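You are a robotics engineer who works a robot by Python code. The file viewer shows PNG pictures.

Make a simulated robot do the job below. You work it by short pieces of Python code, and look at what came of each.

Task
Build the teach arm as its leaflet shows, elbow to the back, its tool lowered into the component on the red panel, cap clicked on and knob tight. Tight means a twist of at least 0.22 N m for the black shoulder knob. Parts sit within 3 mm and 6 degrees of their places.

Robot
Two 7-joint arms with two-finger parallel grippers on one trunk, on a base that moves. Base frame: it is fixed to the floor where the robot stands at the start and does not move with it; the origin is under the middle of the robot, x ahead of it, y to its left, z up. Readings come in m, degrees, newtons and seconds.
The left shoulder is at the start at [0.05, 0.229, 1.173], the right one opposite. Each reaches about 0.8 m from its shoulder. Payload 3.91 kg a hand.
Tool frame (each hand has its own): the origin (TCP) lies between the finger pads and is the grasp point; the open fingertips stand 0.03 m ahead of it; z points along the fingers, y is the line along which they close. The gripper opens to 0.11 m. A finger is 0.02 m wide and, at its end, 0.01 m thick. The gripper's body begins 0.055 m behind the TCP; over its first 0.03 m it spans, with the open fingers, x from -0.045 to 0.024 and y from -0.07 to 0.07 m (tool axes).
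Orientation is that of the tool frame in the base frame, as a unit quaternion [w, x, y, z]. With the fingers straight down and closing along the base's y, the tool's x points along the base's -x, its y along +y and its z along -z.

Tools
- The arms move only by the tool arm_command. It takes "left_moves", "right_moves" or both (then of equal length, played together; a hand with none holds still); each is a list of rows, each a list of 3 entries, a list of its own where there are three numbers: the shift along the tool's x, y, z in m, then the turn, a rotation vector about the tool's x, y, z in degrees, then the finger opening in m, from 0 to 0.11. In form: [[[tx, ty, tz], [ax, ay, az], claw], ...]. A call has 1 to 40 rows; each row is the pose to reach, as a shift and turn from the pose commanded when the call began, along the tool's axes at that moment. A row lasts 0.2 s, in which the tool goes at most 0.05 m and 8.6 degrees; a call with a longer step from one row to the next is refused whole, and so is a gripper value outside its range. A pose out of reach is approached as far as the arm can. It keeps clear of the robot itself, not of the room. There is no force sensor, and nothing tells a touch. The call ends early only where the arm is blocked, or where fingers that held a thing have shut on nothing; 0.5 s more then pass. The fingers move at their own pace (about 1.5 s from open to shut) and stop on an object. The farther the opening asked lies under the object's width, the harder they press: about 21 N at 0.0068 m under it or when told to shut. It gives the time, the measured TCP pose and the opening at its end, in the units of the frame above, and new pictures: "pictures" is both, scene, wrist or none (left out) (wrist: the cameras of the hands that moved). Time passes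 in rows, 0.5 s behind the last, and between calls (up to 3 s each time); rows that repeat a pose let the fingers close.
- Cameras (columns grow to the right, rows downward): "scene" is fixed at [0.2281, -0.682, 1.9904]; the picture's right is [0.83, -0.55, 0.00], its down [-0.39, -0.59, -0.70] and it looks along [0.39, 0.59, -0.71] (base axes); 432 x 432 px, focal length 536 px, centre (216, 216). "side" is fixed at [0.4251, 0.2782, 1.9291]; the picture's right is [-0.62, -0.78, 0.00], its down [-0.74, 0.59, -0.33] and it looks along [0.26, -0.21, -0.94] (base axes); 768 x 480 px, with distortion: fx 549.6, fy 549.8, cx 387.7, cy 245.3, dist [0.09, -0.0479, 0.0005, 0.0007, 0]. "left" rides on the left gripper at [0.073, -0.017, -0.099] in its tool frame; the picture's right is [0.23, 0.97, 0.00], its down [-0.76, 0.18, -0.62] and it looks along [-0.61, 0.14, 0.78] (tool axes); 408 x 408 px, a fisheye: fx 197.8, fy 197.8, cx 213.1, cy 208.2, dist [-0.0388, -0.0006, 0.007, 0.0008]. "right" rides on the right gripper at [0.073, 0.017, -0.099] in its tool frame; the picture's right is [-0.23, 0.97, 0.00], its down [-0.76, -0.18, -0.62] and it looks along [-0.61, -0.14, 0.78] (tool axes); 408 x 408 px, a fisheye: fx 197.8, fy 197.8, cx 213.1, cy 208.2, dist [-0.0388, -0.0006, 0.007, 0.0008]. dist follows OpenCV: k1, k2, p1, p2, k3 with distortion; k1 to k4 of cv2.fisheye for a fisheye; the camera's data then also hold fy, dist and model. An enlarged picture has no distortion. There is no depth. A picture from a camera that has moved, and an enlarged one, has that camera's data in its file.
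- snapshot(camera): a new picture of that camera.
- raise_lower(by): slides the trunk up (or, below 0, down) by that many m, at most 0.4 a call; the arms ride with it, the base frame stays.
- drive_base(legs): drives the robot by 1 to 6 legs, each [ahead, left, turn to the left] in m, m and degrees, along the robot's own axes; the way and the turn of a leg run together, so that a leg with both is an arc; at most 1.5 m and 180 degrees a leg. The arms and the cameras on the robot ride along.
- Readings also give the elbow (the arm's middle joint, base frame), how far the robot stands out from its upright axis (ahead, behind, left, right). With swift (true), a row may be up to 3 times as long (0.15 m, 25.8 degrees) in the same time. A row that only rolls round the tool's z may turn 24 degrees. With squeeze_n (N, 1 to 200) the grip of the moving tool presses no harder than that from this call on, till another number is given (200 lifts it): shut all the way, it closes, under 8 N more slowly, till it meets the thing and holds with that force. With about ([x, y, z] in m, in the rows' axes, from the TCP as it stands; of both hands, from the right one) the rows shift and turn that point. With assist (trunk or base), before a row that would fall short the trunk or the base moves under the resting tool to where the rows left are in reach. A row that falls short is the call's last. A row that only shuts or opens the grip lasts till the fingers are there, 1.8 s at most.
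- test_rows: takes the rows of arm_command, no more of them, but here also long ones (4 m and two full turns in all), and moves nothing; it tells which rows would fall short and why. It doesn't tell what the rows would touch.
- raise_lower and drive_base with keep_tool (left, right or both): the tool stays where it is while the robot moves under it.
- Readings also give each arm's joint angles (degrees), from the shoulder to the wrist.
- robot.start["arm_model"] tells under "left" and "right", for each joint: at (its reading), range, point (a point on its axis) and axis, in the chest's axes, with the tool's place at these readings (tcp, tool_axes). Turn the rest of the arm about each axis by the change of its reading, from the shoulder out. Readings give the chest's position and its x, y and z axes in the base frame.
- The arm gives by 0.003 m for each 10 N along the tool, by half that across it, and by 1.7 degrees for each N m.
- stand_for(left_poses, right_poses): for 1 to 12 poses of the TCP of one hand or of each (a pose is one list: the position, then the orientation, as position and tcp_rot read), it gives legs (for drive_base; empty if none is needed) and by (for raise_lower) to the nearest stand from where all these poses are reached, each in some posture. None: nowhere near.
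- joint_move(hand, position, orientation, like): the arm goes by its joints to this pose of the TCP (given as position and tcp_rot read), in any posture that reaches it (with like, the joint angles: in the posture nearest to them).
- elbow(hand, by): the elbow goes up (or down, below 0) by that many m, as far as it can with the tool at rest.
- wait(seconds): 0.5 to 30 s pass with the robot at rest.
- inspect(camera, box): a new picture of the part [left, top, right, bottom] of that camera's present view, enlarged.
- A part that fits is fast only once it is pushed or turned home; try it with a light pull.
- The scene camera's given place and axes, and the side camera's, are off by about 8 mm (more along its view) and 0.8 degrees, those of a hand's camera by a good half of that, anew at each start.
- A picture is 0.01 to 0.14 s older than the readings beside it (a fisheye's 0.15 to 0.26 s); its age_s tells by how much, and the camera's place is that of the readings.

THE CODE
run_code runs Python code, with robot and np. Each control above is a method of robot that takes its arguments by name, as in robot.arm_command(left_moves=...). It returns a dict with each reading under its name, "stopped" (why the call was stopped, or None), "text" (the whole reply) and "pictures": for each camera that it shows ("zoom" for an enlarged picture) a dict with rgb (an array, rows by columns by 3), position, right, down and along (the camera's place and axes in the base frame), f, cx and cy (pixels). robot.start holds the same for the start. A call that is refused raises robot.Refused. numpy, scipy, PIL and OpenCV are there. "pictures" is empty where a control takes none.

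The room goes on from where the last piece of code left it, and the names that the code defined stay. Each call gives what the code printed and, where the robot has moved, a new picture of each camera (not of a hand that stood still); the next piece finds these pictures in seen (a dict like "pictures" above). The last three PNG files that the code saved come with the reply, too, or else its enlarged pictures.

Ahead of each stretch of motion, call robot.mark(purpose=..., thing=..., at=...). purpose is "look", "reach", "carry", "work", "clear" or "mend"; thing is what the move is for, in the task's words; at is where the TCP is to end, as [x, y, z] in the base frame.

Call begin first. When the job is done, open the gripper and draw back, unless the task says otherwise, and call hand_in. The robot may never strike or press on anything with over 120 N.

Request:
begin()

```text
The code runs in /workdir/runs/start0.
clock: 0.0
left_position: [0.4245, 0.333, 1.1336]
left_tcp_rot: [0.0, -0.001, 1.0, 0.0]
left_gripper_width: 0.1098
left_joint angles: [-29.0, 126.3, 36.9, 101.7, 121.0, -85.9, 30.9]
left_elbow: [0.1584, 0.4731, 1.3327]
right_position: [0.4089, -0.0779, 1.1766]
right_tcp_rot: [0.0, 0.0, 1.0, 0.0]
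right_gripper_width: 0.11
right_joint angles: [102.4, 24.5, -69.5, 96.7, -74.5, 113.6, -102.4]
right_elbow: [0.3338, -0.3417, 1.2395]
trunk travel left (down, up): [-0.393, 0.11]
robot x, y, heading: [-0.0009, -0.0003, -0.0]
stands out: [0.471, 0.295, 0.545, 0.407]
chest position: [-0.0001, -0.0007, 1.173]
chest axes: [[1.0, 0.0, 0.0], [0.0, 1.0, 0.0], [0.0, 0.0, 1.0]]
at 0 s; pictures: scene, right, left, side
```

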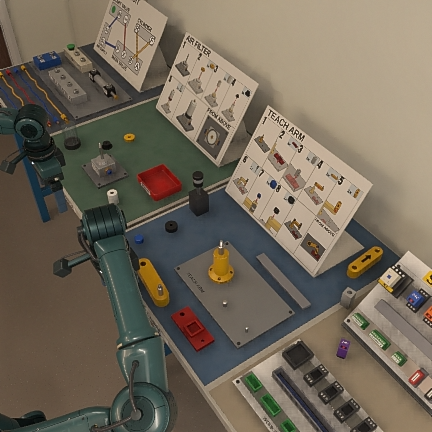

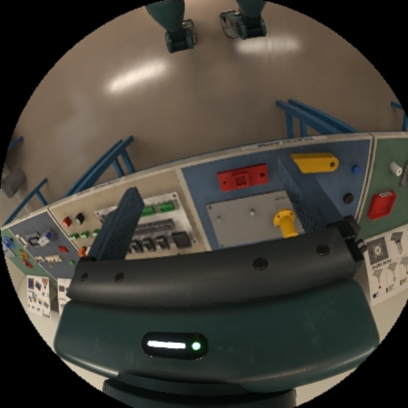

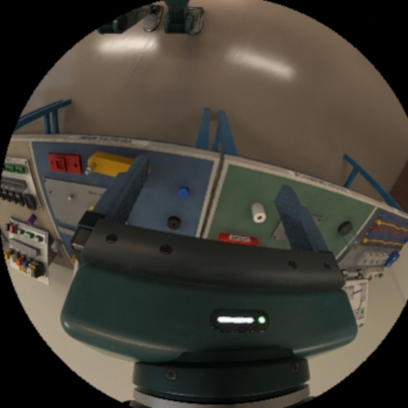

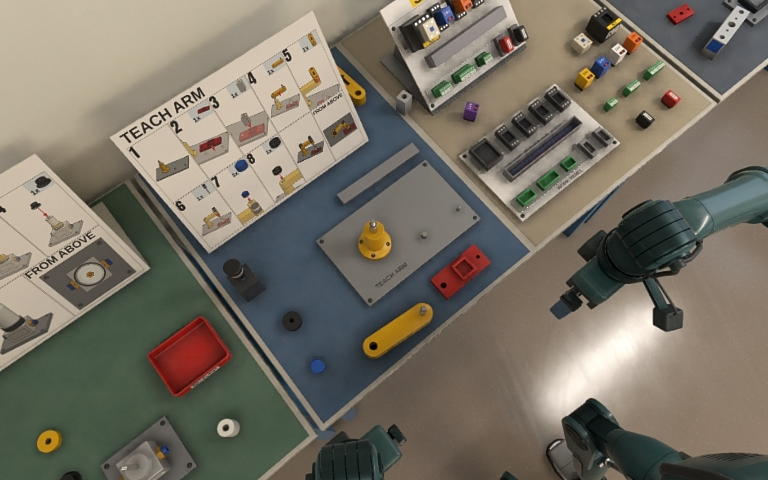

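```python
from PIL import Image
import cv2, json
print(robot.start.keys())
print(json.dumps(robot.start["arm_model"], default=str))
def save(p,name):
    Image.fromarray(p['rgb']).save(name)
r=robot.inspect(camera="side", box=[100,0,380,260])
z=r['pictures']['zoom']; print({k:v for k,v in z.items() if k!='rgb'}, z['rgb'].shape)
save(z,'a.png')
r=robot.inspect(camera="scene", box=[215,100,385,280])
save(r['pictures']['zoom'],'b.png')
for k,v in robot.start['pictures'].items(): print(k,{a:b for a,b in v.items() if a!='rgb'})
```

```text
dict_keys(['stopped', 'text', 'clock', 'left_position', 'left_tcp_rot', 'left_gripper_width', 'left_joint angles', 'left_elbow', 'right_position', 'right_tcp_rot', 'right_gripper_width', 'right_joint angles', 'right_elbow', 'trunk travel left (down, up)', 'robot x, y, heading', 'stands out', 'chest position', 'chest axes', 'pictures', 'arm_model'])
{"left": {"at": [-29.03, 126.33, 36.9, 101.71, 121.01, -85.92, 30.94], "range": [[-66.0, 170.0], [-23.0, 147.0], [-147.0, 147.0], [2.0, 144.0], [-164.0, 164.0], [-115.0, 115.0], [-172.0, 172.0]], "point": [[0.05, 0.1646, 0.0], [0.05, 0.229, 0.0], [0.0767, 0.3039, 0.0482], [0.1578, 0.4716, 0.1613], [0.2494, 0.4368, 0.1648], [0.4241, 0.3324, 0.1503], [0.4241, 0.3325, 0.0953]], "axis": [[0.0, -1.0, 0.0], [0.8744, 0.0, -0.4852], [-0.2875, -0.8056, -0.518], [0.2124, 0.4738, -0.8547], [-0.8562, 0.5117, 0.0709], [-0.5131, -0.8584, -0.0004], [-0.0005, -0.0002, 1.0]], "slides": [false, false, false, false, false, false, false], "tcp": [0.4242, 0.3325, -0.0397], "tool_axes": [[-1.0, -0.0012, -0.0005], [-0.0012, 1.0, 0.0002], [0.0005, 0.0002, -1.0]]}, "right": {"at": [102.44, 24.45, -69.45, 96.69, -74.52, 113.58, -102.38], "range": [[-66.0, 170.0], [-23.0, 147.0], [-147.0, 147.0], [2.0, 144.0], [-164.0, 164.0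], [-115.0, 115.0], [-172.0, 172.0]], "point": [[0.05, -0.1646, 0.0], [0.05, -0.229, 0.0], [0.1327, -0.2675, 0.0182], [0.3316, -0.3403, 0.0693], [0.3689, -0.2606, 0.1127], [0.4091, -0.0781, 0.1944], [0.4092, -0.078, 0.1394]], "axis": [[0.0, -1.0, 0.0], [0.2155, 0.0, -0.9765], [0.8889, -0.4139, 0.1961], [-0.3436, -0.3195, 0.8831], [0.1972, 0.8948, 0.4005], [-0.9766, 0.2152, 0.0001], [0.0, 0.0004, -1.0]], "slides": [false, false, false, false, false, false, false], "tcp": [0.4092, -0.078, 0.0044], "tool_axes": [[-1.0, 0.0008, 0.0], [0.0008, 1.0, 0.0004], [0.0, 0.0004, -1.0]]}}
{'position': array([0.4251, 0.2782, 1.9291]), 'right': array([-0.6236, -0.7817,  0.    ]), 'down': array([-0.7368,  0.5878, -0.3342]), 'along': array([ 0.2612, -0.2084, -0.9425]), 'f': 1029.0, 'cx': 655.3, 'cy': 452.3, 'age_s': 0.134} (480, 768, 3)
scene {'position': array([ 0.2281, -0.682 ,  1.9904]), 'right': array([ 0.8345, -0.551 ,  0.    ]), 'down': array([-0.3918, -0.5934, -0.7031]), 'along': array([ 0.3874,  0.5868, -0.7111]), 'f': 536.0, 'cx': 216.0, 'cy': 216.0, 'age_s': 0.129}
right {'position': array([ 0.3366, -0.0607,  1.2761]), 'right': array([2.280e-01, 9.737e-01, 8.000e-04]), 'down': array([ 0.7628, -0.1792,  0.6213]), 'along': array([ 0.6051, -0.141 , -0.7836]), 'f': 197.8, 'cx': 213.1, 'cy': 208.2, 'fy': 197.8, 'dist': array([-0.0388, -0.0006,  0.007 ,  0.0008]), 'model': 'fisheye', 'age_s': 0.219}
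left {'position': array([0.3491, 0.3148, 1.2313]), 'right': array([-2.288e-01,  9.735e-01,  2.000e-04]), 'down': array([0.7613, 0.1788, 0.6232]), 'along': array([ 0.6067,  0.1427, -0.782 ]), 'f': 197.8, 'cx': 213.1, 'cy': 208.2, 'fy': 197.8, 'dist': array([-0.0388, -0.0006,  0.007 ,  0.0008]), 'model': 'fisheye', 'age_s': 0.188}
side {'position': array([0.4251, 0.2782, 1.9291]), 'right': array([-0.6236, -0.7817,  0.    ]), 'down': array([-0.7368,  0.5878, -0.3342]), 'along': array([ 0.2612, -0.2084, -0.9425]), 'f': 549.6, 'cx': 387.7, 'cy': 245.3, 'fy': 549.8, 'dist': array([ 0.09  , -0.0479,  0.0005,  0.0007,  0.    ]), 'model': 'radial', 'age_s': 0.134}
at 0 s; pictures: a.png, b.png
```

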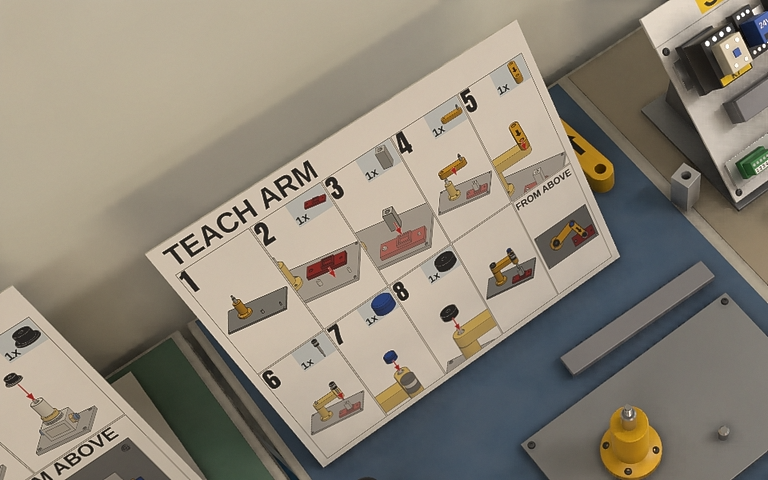

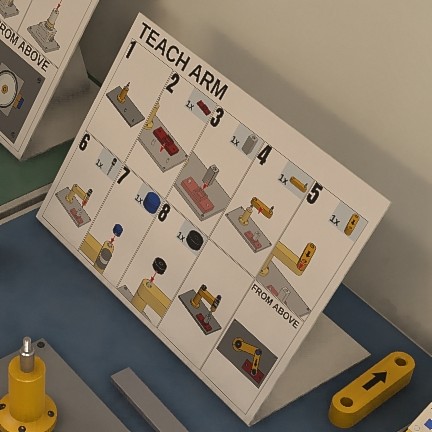

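```python
def zoom(cam,box):
    return robot.inspect(camera=cam, box=[float(b) for b in box])['pictures']['zoom']
def zc(cam,cx,cy,w=None):
    if cam=='side':
        w=w or 128; h=w*480/768
    else:
        w=w or 72; h=w
    return zoom(cam,[cx-w/2,cy-h/2,cx+w/2,cy+h/2])
def rot(img,a):
    return np.array(Image.fromarray(img).rotate(a,expand=True,resample=Image.BICUBIC))
for n,(x,y) in zip('abc',[(185,150),(255,110),(305,80)]):
    z=zc('side',x,y,128)
    Image.fromarray(z['rgb']).resize((1152,720),Image.BICUBIC).save(n+'.png')
```

```text
at 0 s; pictures: a.png, b.png, c.png
```

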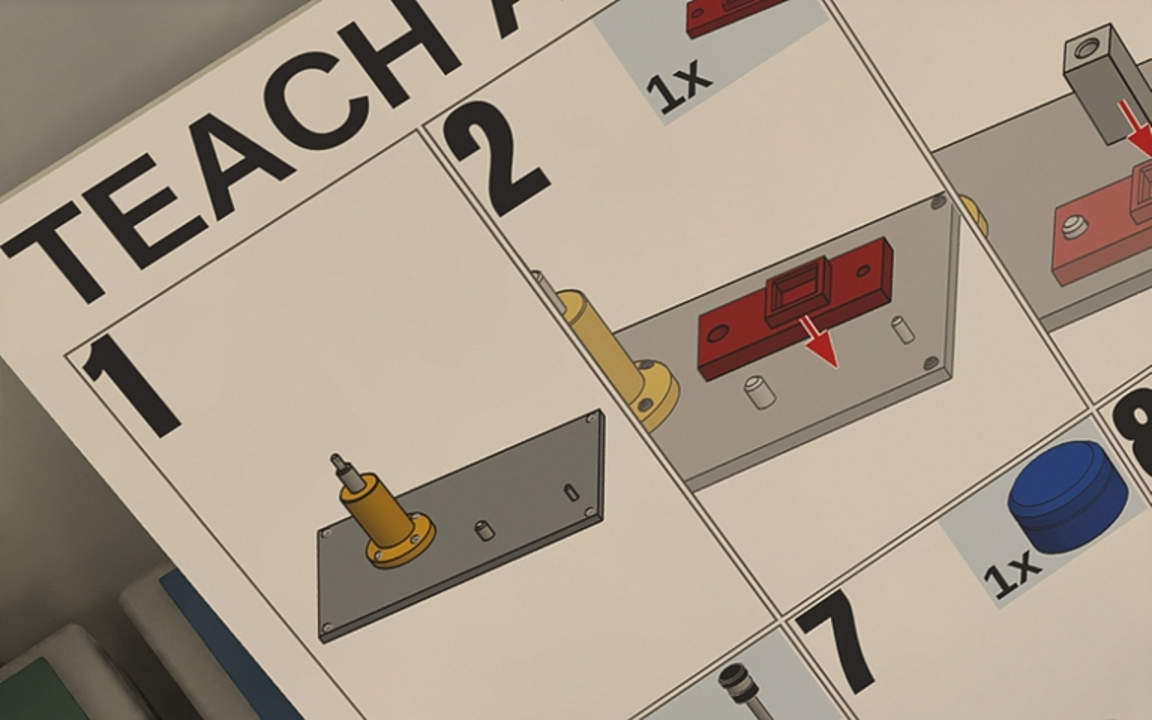

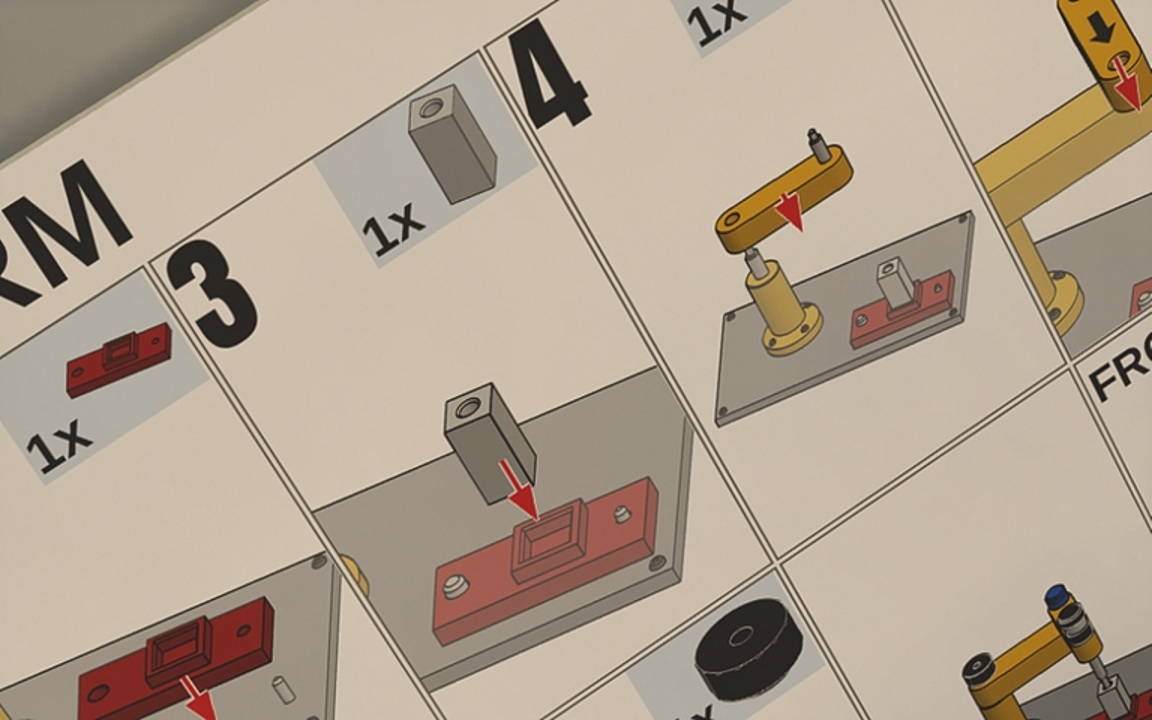

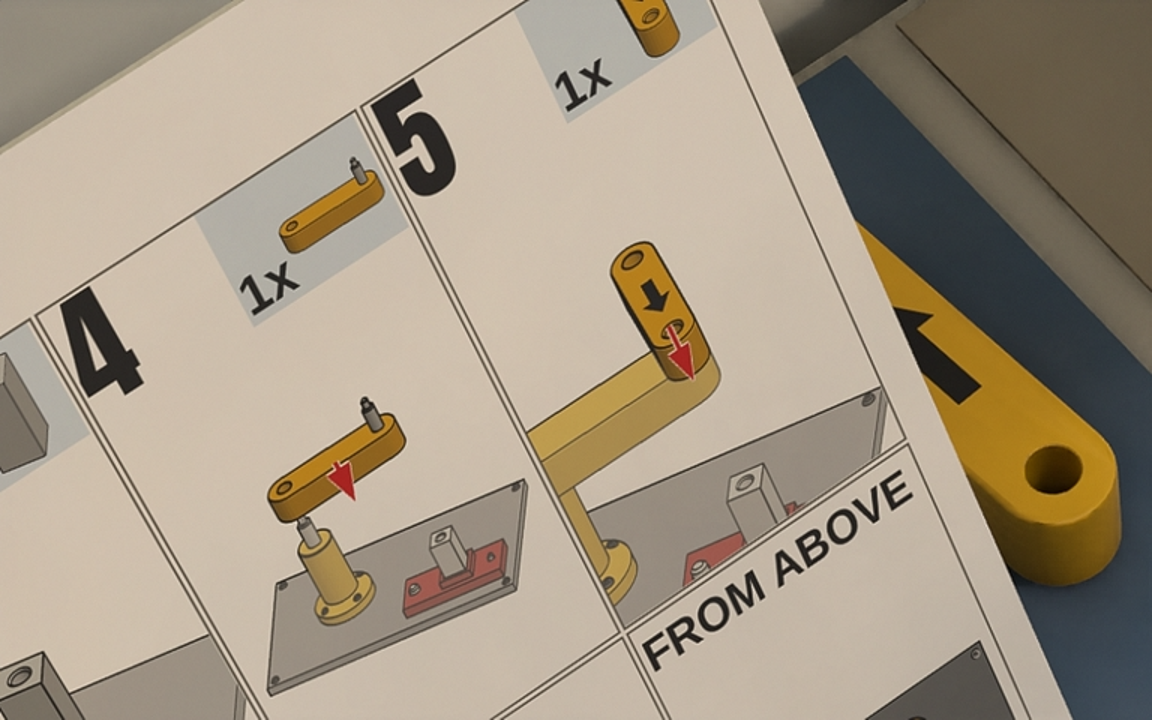

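```python
for n,(x,y) in zip('abc',[(225,205),(280,170),(330,135)]):
    z=zc('side',x,y,128)
    Image.fromarray(z['rgb']).resize((1152,720),Image.BICUBIC).save(n+'.png')
```

```text
at 0 s; pictures: a.png, b.png, c.png
```

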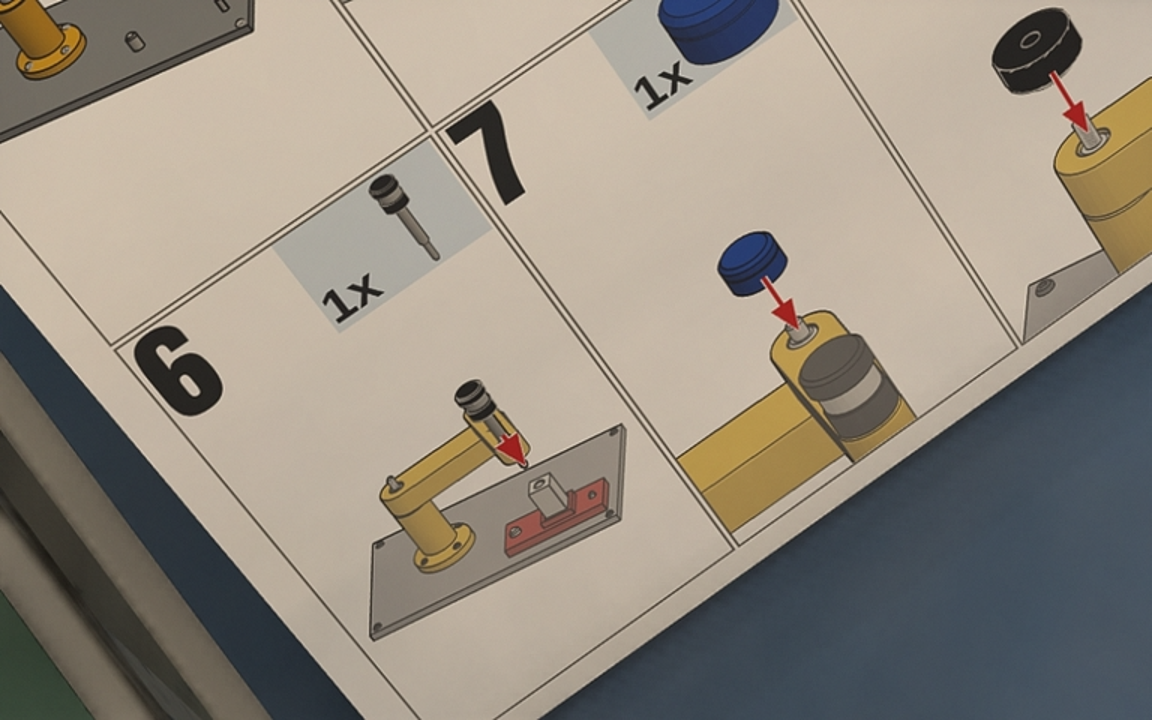

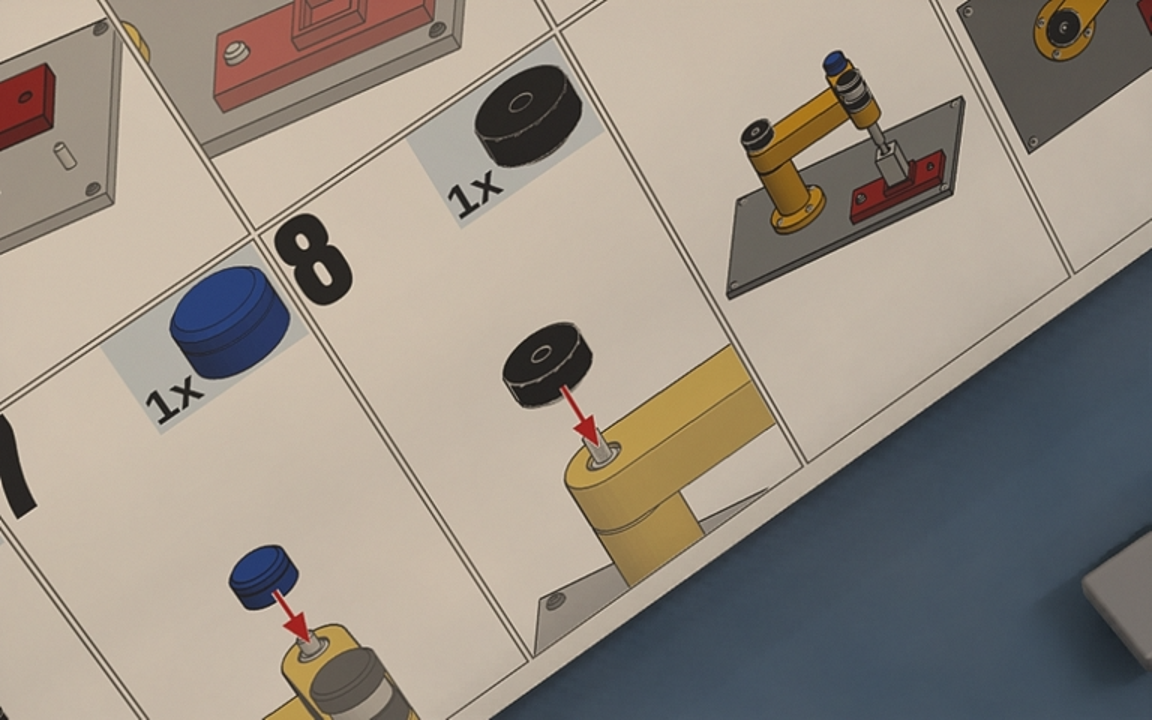

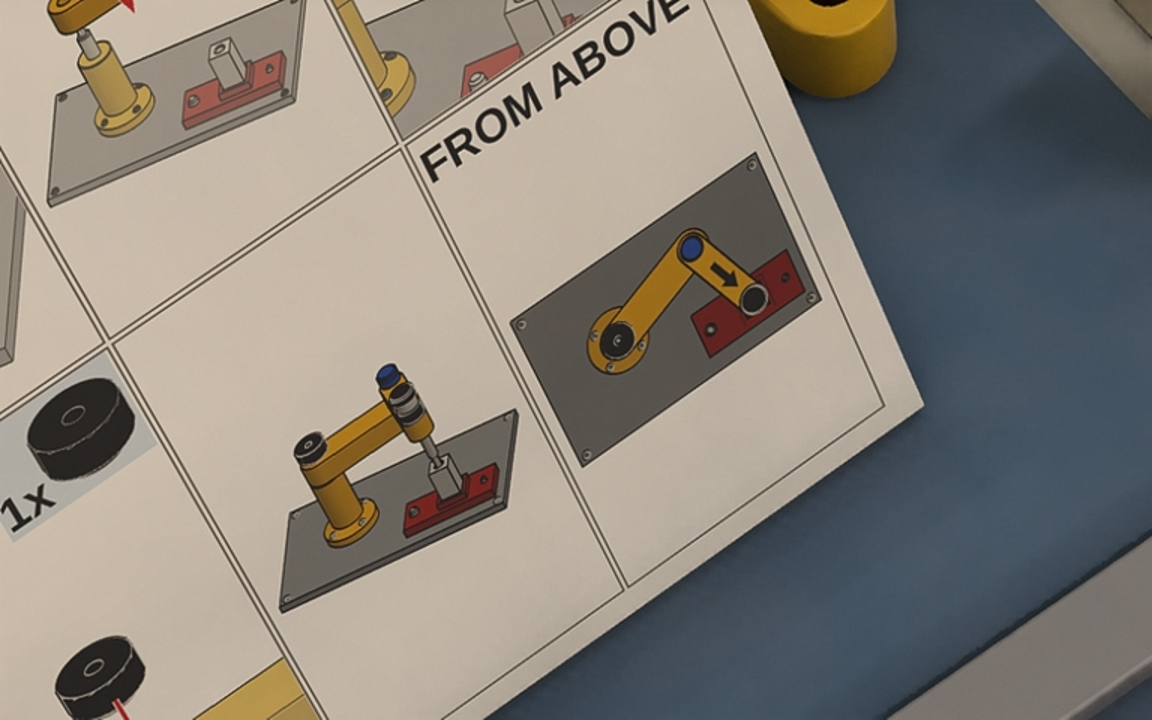

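```python
Z={}
def show(z,n,s=1.5):
    im=Image.fromarray(z['rgb'])
    im.resize((int(im.width*s),int(im.height*s)),Image.BICUBIC).save(n+'.png')
Z['s_all']=zoom('side',[190,100,560,440]); show(Z['s_all'],'a')
Z['c_all']=zoom('scene',[120,160,330,370]); show(Z['c_all'],'b',2)
Z['c_r']=zoom('scene',[320,235,400,315]); show(Z['c_r'],'c',2)
```

```text
at 0 s; pictures: a.png, b.png, c.png
```

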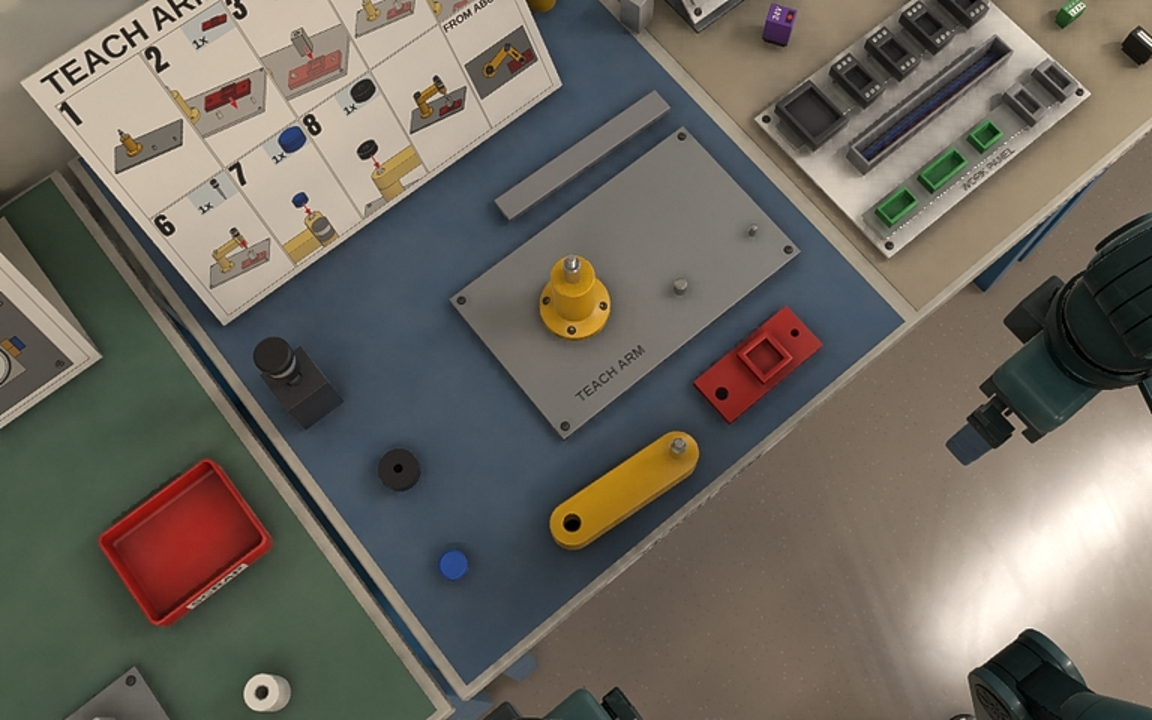

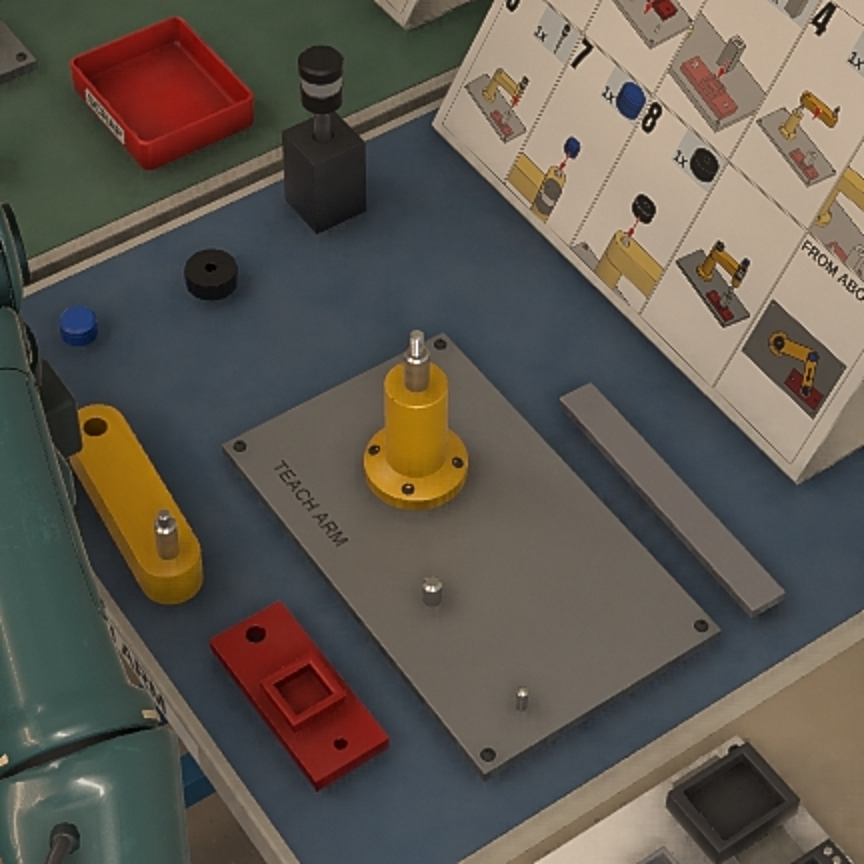

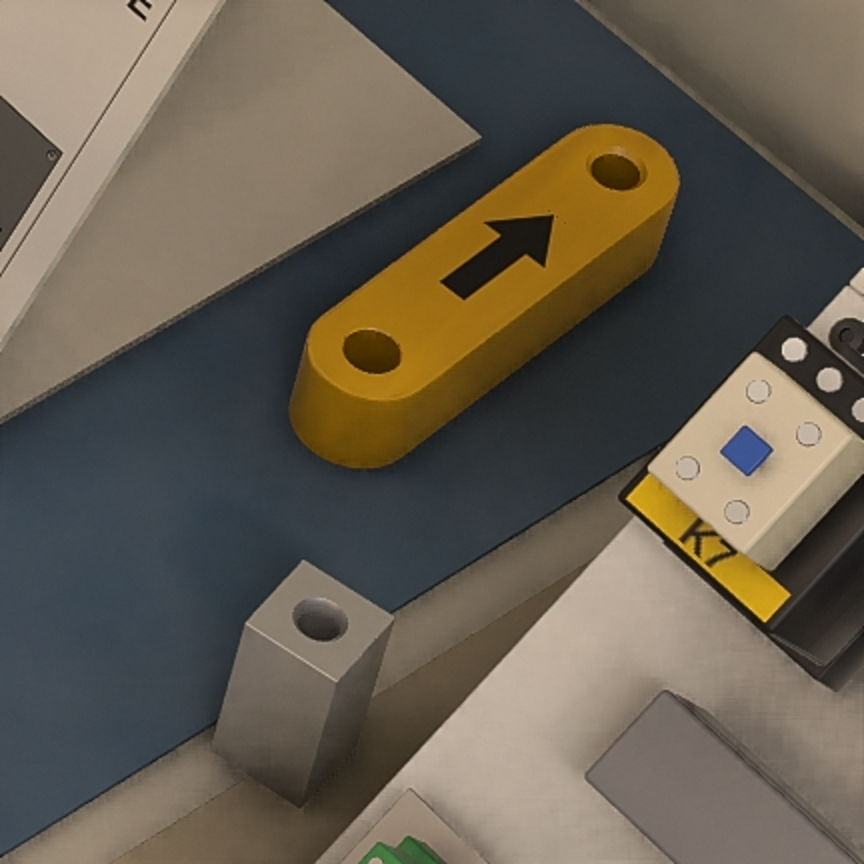

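```python
from scipy.spatial.transform import Rotation as Rot
from scipy.optimize import least_squares
def camR(p): return np.array([p['right'],p['down'],p['along']],float).T
def ray(p,u,v):
    m=p.get('model')
    fy=p.get('fy',p['f'])
    K=np.array([[p['f'],0,p['cx']],[0,fy,p['cy']],[0,0,1.]])
    if m=='fisheye':
        x,y=cv2.fisheye.undistortPoints(np.array([[[u,v]]],float),K,np.array(p['dist'],float))[0,0]
    elif m=='radial':
        x,y=cv2.undistortPoints(np.array([[[u,v]]],float),K,np.array(p['dist'],float))[0,0]
    else:
        x,y=(u-p['cx'])/p['f'],(v-p['cy'])/fy
    d=camR(p)@np.array([x,y,1.]); return np.array(p['position'],float), d/np.linalg.norm(d)
def tri(rs):
    A=np.zeros((3,3));b=np.zeros(3)
    for o,d in rs:
        M=np.eye(3)-np.outer(d,d);A+=M;b+=M@o
    P=np.linalg.solve(A,b)
    return P,[round(float(np.linalg.norm(np.cross(P-o,d))),4) for o,d in rs]
def onz(r,z):
    o,d=r; return o+d*(z-o[2])/d[2]
np.set_printoptions(precision=4,suppress=True)
for name,a,b in [('screwFL',(566,426),(239,446)),('screwBL',(461,300),(440,344)),('screwBR',(682,136),(701,626)),('screwFR',(788,250),(488,755)),('shoulder top',(572,261),(416,334)),('pinL',(681,284),(432,582)),('pinS',(754,229),(522,690)),('panelL',(722,394),(256,634)),('panelS',(795,332),(340,744)),('uhole',(572,522),(95,427)),('knob',(398,468),(211,267)),('cap',(454,564),(78,320)),('tooltop',(271,354),(320,60))]:
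    print(name,*tri([ray(Z['s_all'],a[0]/1.5,a[1]/1.5),ray(Z['c_all'],b[0]/2,b[1]/2)]))
S=robot.start['pictures']
print('comp',tri([ray(S['side'],404,97),ray(Z['c_r'],160,310)]))
print('fore',tri([ray(S['side'],358,93),ray(Z['c_r'],186,175)]))
Z['r0']=zoom('right',[190,140,330,280]); show(Z['r0'],'a',2.5); print({k:v for k,v in Z['r0'].items() if k!='rgb'})
Z['l0']=zoom('left',[30,120,200,290]); show(Z['l0'],'b',2.5)
```

```text
screwFL [0.6503 0.1412 0.8596] [0.0015, 0.0015]
screwBL [0.8123 0.1437 0.8584] [0.0019, 0.0019]
screwBR [ 0.8144 -0.137   0.8607] [0.002, 0.002]
screwFR [ 0.6538 -0.1384  0.8599] [0.0017, 0.0017]
shoulder top [0.736  0.0637 0.9882] [0.0003, 0.0003]
pinL [ 0.6881 -0.0285  0.8765] [0.0013, 0.0013]
pinS [ 0.6886 -0.1213  0.8757] [0.0006, 0.0006]
panelL [0.5831 0.0077 0.8611] [0.0012, 0.0012]
panelS [ 0.5852 -0.0862  0.8627] [0.0021, 0.0021]
uhole [0.5736 0.1934 0.8777] [0.0019, 0.0019]
knob [0.7137 0.2866 0.8666] [0.0015, 0.0015]
cap [0.6131 0.2977 0.8614] [0.0011, 0.0011]
tooltop [0.8252 0.3131 0.9877] [0.0024, 0.0024]
comp (array([ 0.9555, -0.1911,  0.899 ]), [0.0013, 0.0013])
fore (array([ 1.0389, -0.1274,  0.8767]), [0.0016, 0.0016])
{'position': array([ 0.3366, -0.0607,  1.2761]), 'right': array([0.228 , 0.9737, 0.0008]), 'down': array([ 0.7628, -0.1792,  0.6213]), 'along': array([ 0.6051, -0.141 , -0.7836]), 'f': 469.8, 'cx': 61.8, 'cy': 197.8, 'age_s': 0.219}
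at 0 s; pictures: a.png, b.png
```

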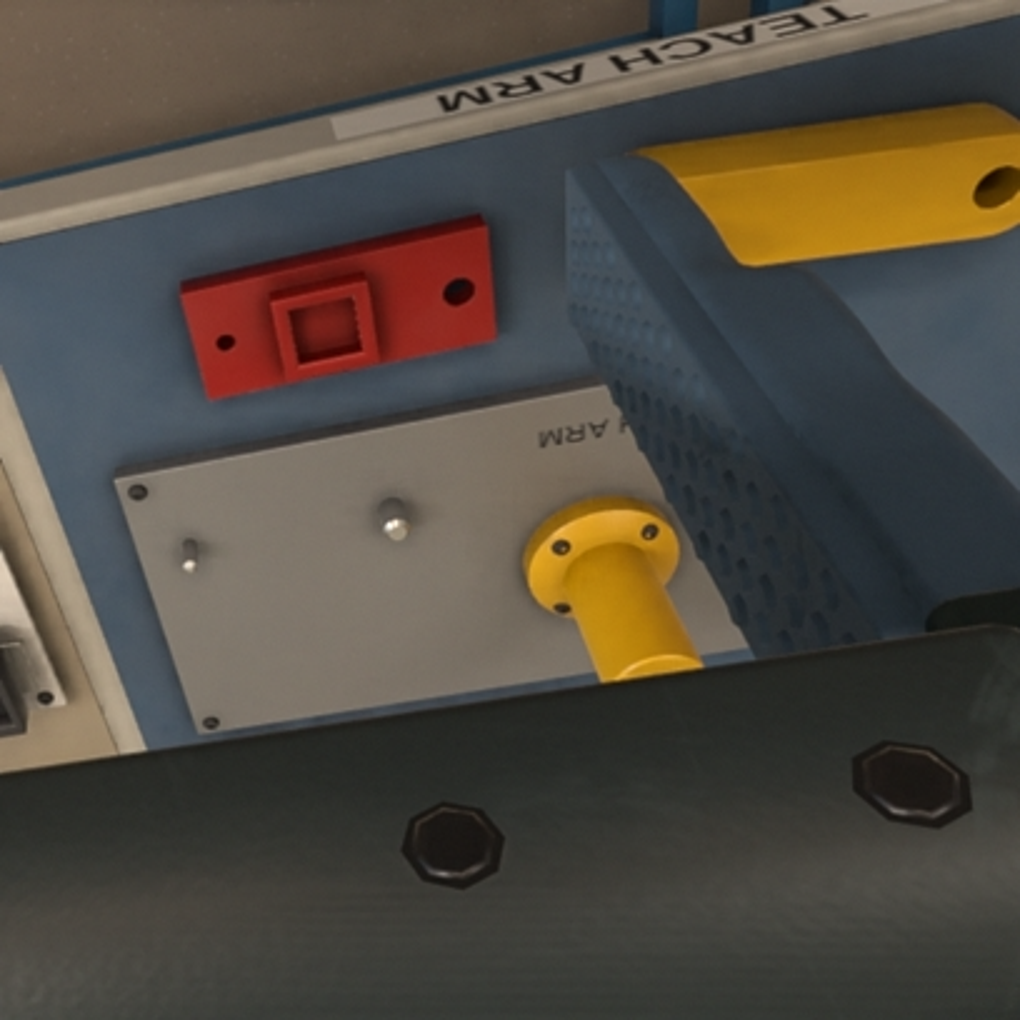

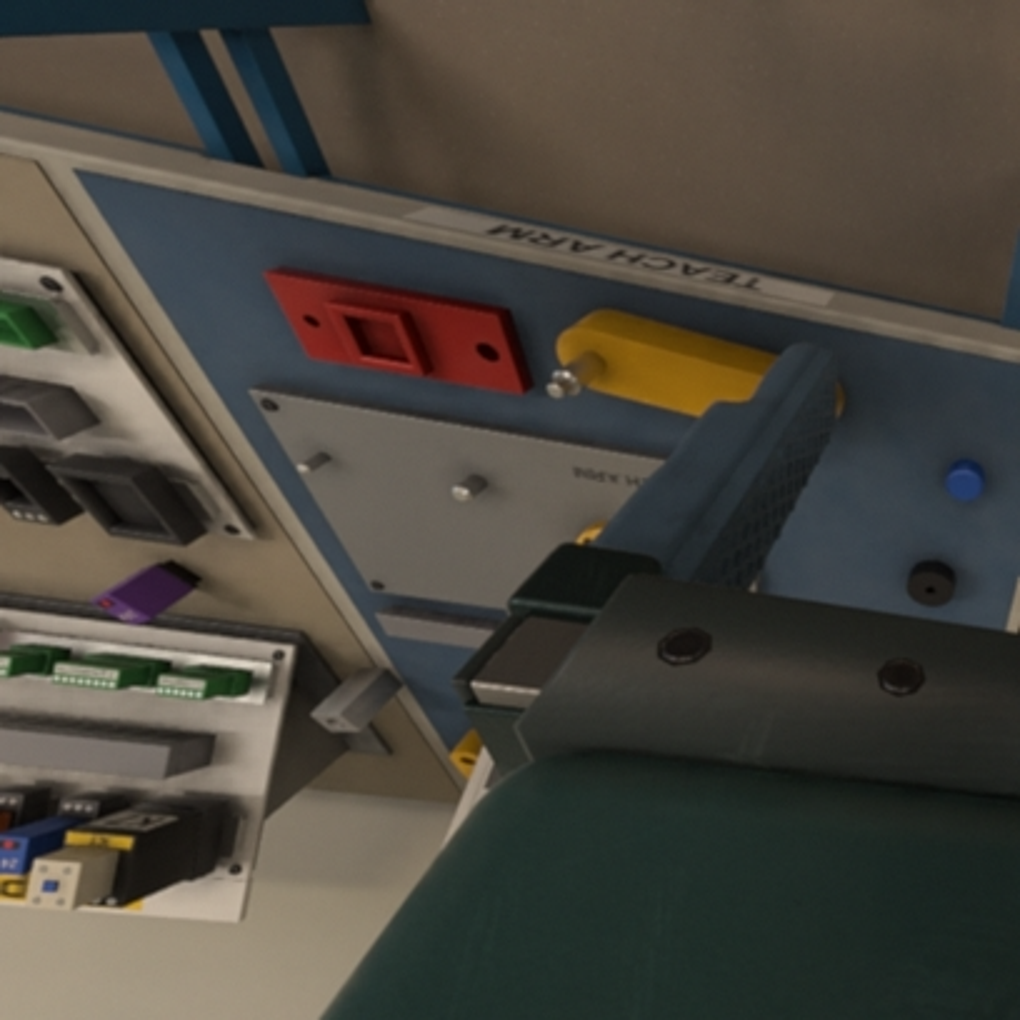

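```python
def proj0(p,P):
    P=np.atleast_2d(P); q=(P-p['position'])@camR(p)
    m=p.get('model'); fy=p.get('fy',p['f'])
    K=np.array([[p['f'],0,p['cx']],[0,fy,p['cy']],[0,0,1.]])
    if m=='fisheye':
        return cv2.fisheye.projectPoints(q.reshape(-1,1,3),np.zeros(3),np.zeros(3),K,np.array(p['dist'],float))[0][:,0]
    if m=='radial':
        return cv2.projectPoints(q.reshape(-1,1,3),np.zeros(3),np.zeros(3),K,np.array(p['dist'],float))[0][:,0]
    return np.c_[q[:,0]/q[:,2]*p['f']+p['cx'],q[:,1]/q[:,2]*fy+p['cy']]
def zat(cam,P,mag=6,key=None):
    p=S[cam] if cam in('scene','side') else robot.snapshot(camera=cam)['pictures'][cam]
    u,v=proj0(p,np.array(P,float))[0]
    H,W=p['rgb'].shape[:2]; w,h=W/mag,H/mag
    u=np.clip(u,w/2,W-w/2); v=np.clip(v,h/2,H-h/2)
    z=zoom(cam,[u-w/2,v-h/2,u+w/2,v+h/2]); z['cam']=cam
    if key: Z[key]=z
    return z
for k in Z: Z[k]['cam']={'s':'side','c':'scene','r':'right','l':'left'}[k[0]]
show(zat('side',[0.585,-0.04,0.86],6,'s_panel'),'a')
show(zat('side',[0.685,-0.085,0.865],6,'s_pins'),'b')
show(zat('scene',[0.585,-0.04,0.86],6,'c_panel'),'c',2)
print({k:v for k,v in Z['s_pins'].items() if k!='rgb'})
```

```text
{'position': array([0.4251, 0.2782, 1.9291]), 'right': array([-0.6236, -0.7817,  0.    ]), 'down': array([-0.7368,  0.5878, -0.3342]), 'along': array([ 0.2612, -0.2084, -0.9425]), 'f': 3303.0, 'cx': 34.0, 'cy': 382.1, 'age_s': 0.134, 'cam': 'side'}
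at 0 s; pictures: a.png, b.png, c.png
```

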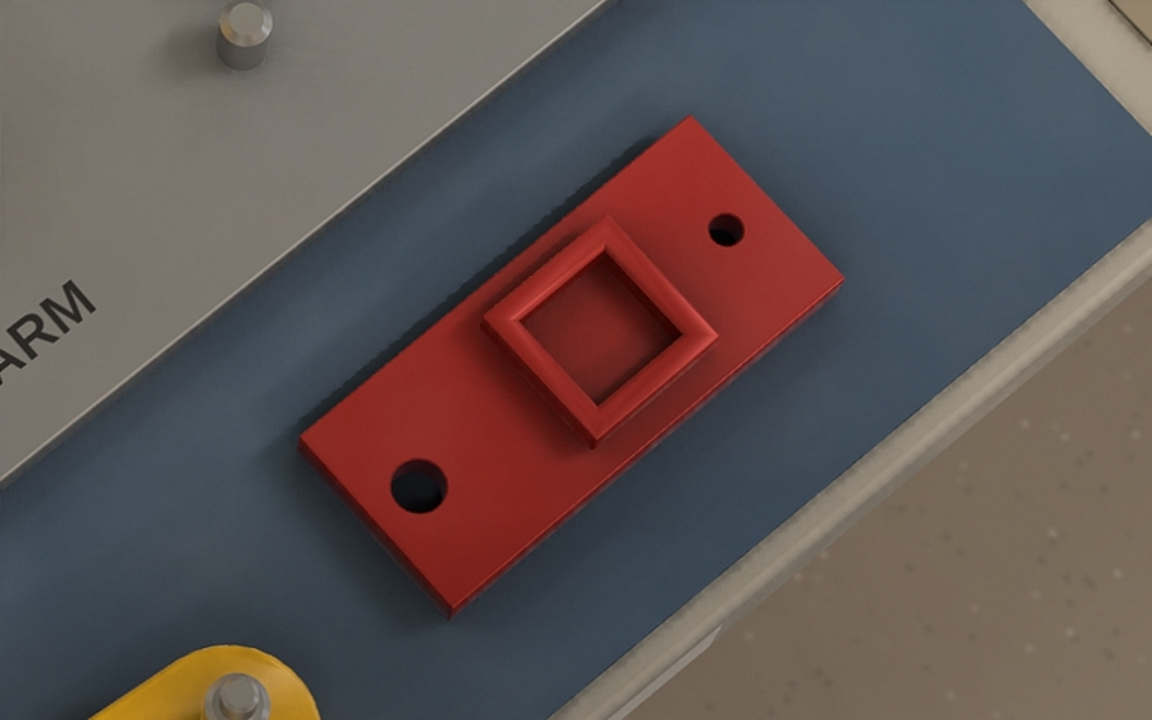

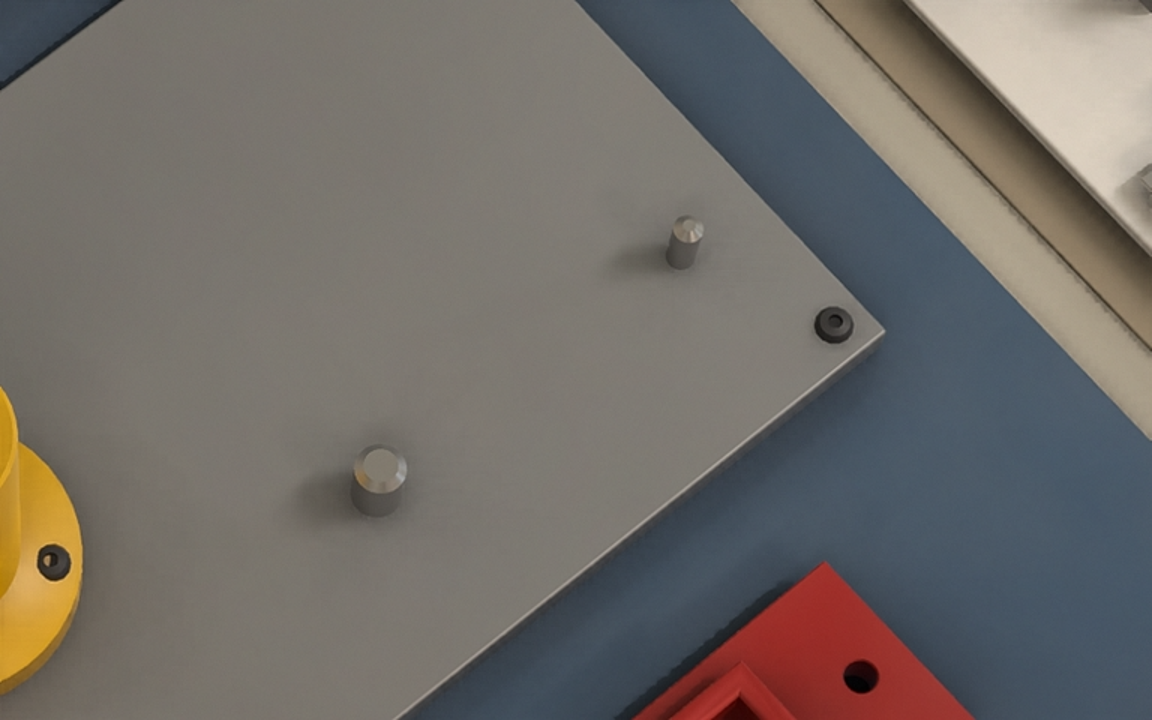

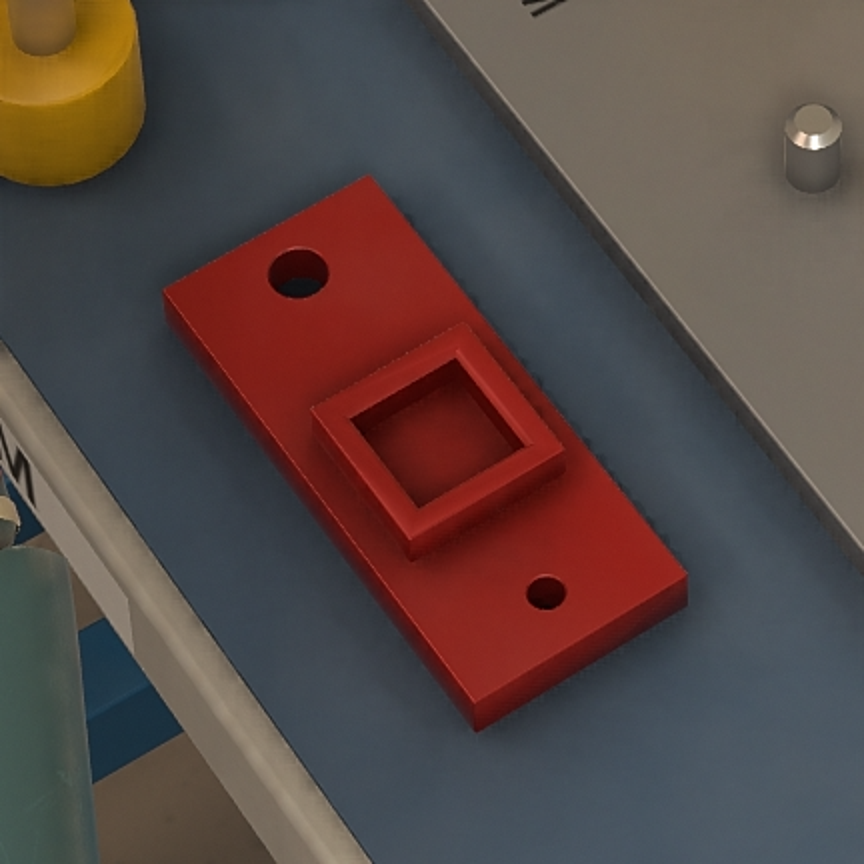

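```python
show(zat('scene',[0.685,-0.085,0.865],6,'c_pins'),'a',2)
show(zat('scene',[0.736,0.064,0.92],6,'c_col'),'b',2)
show(zat('side',[0.736,0.064,0.92],6,'s_col'),'c')
```

```text
at 0 s; pictures: a.png, b.png, c.png
```

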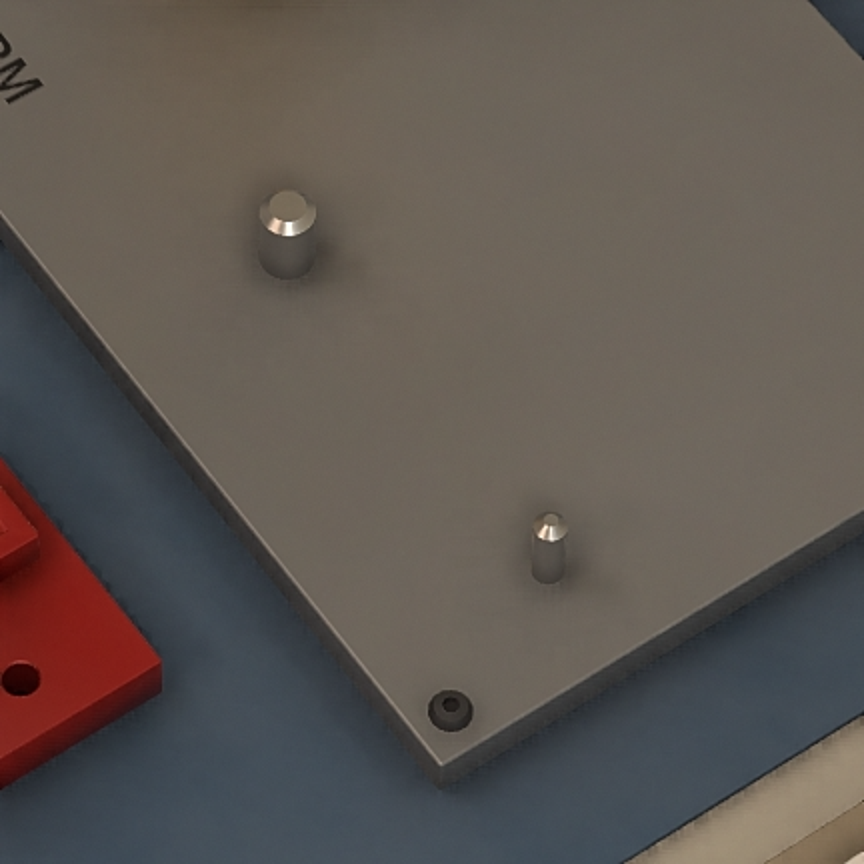

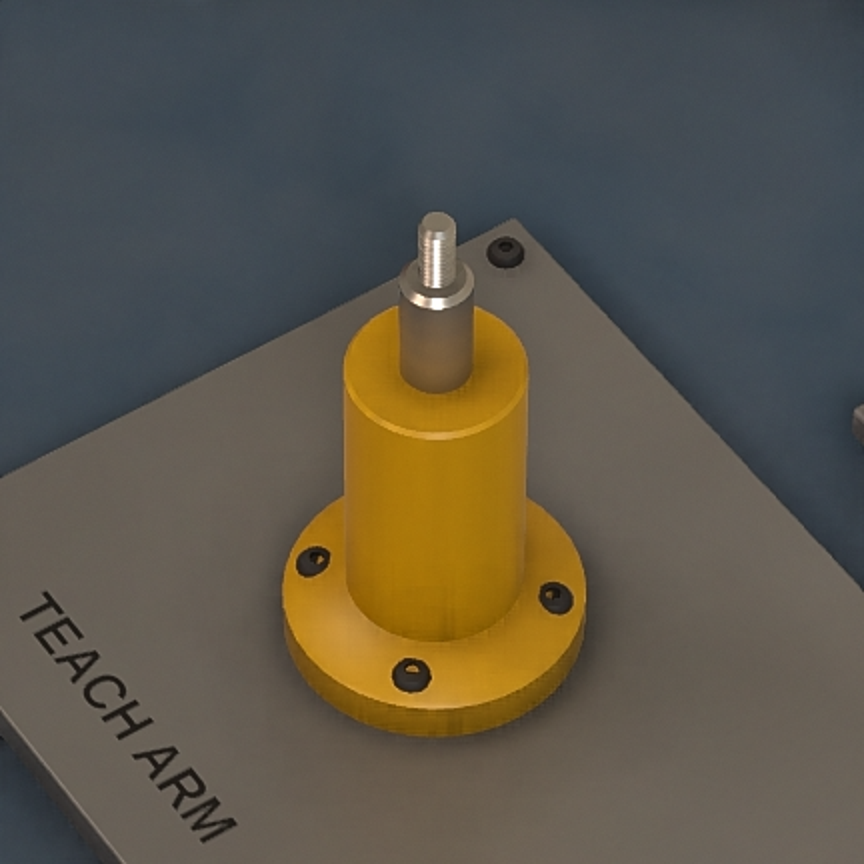

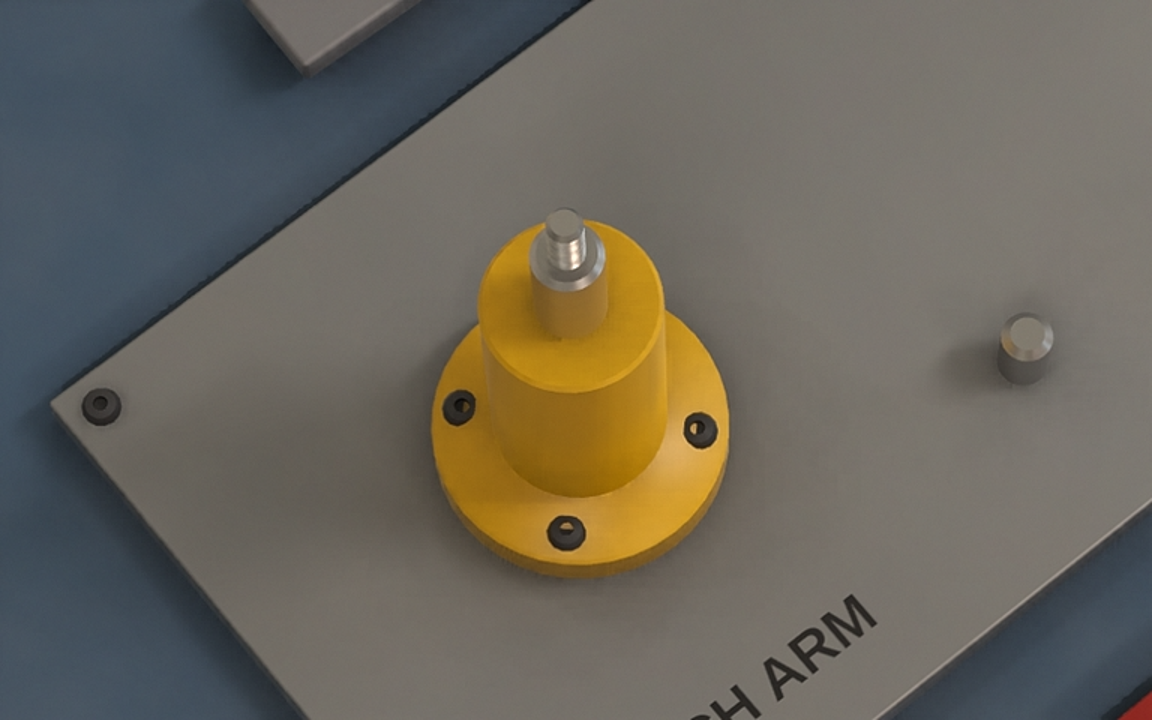

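```python
show(zat('scene',[1.02,-0.15,0.95],2.6,'c_back'),'a',2.2)
show(zat('side',[1.02,-0.16,0.92],3,'s_back'),'b')
show(zat('side',[0.99,-0.16,0.88],6,'s_comp'),'c')
```

```text
at 0 s; pictures: a.png, b.png, c.png
```

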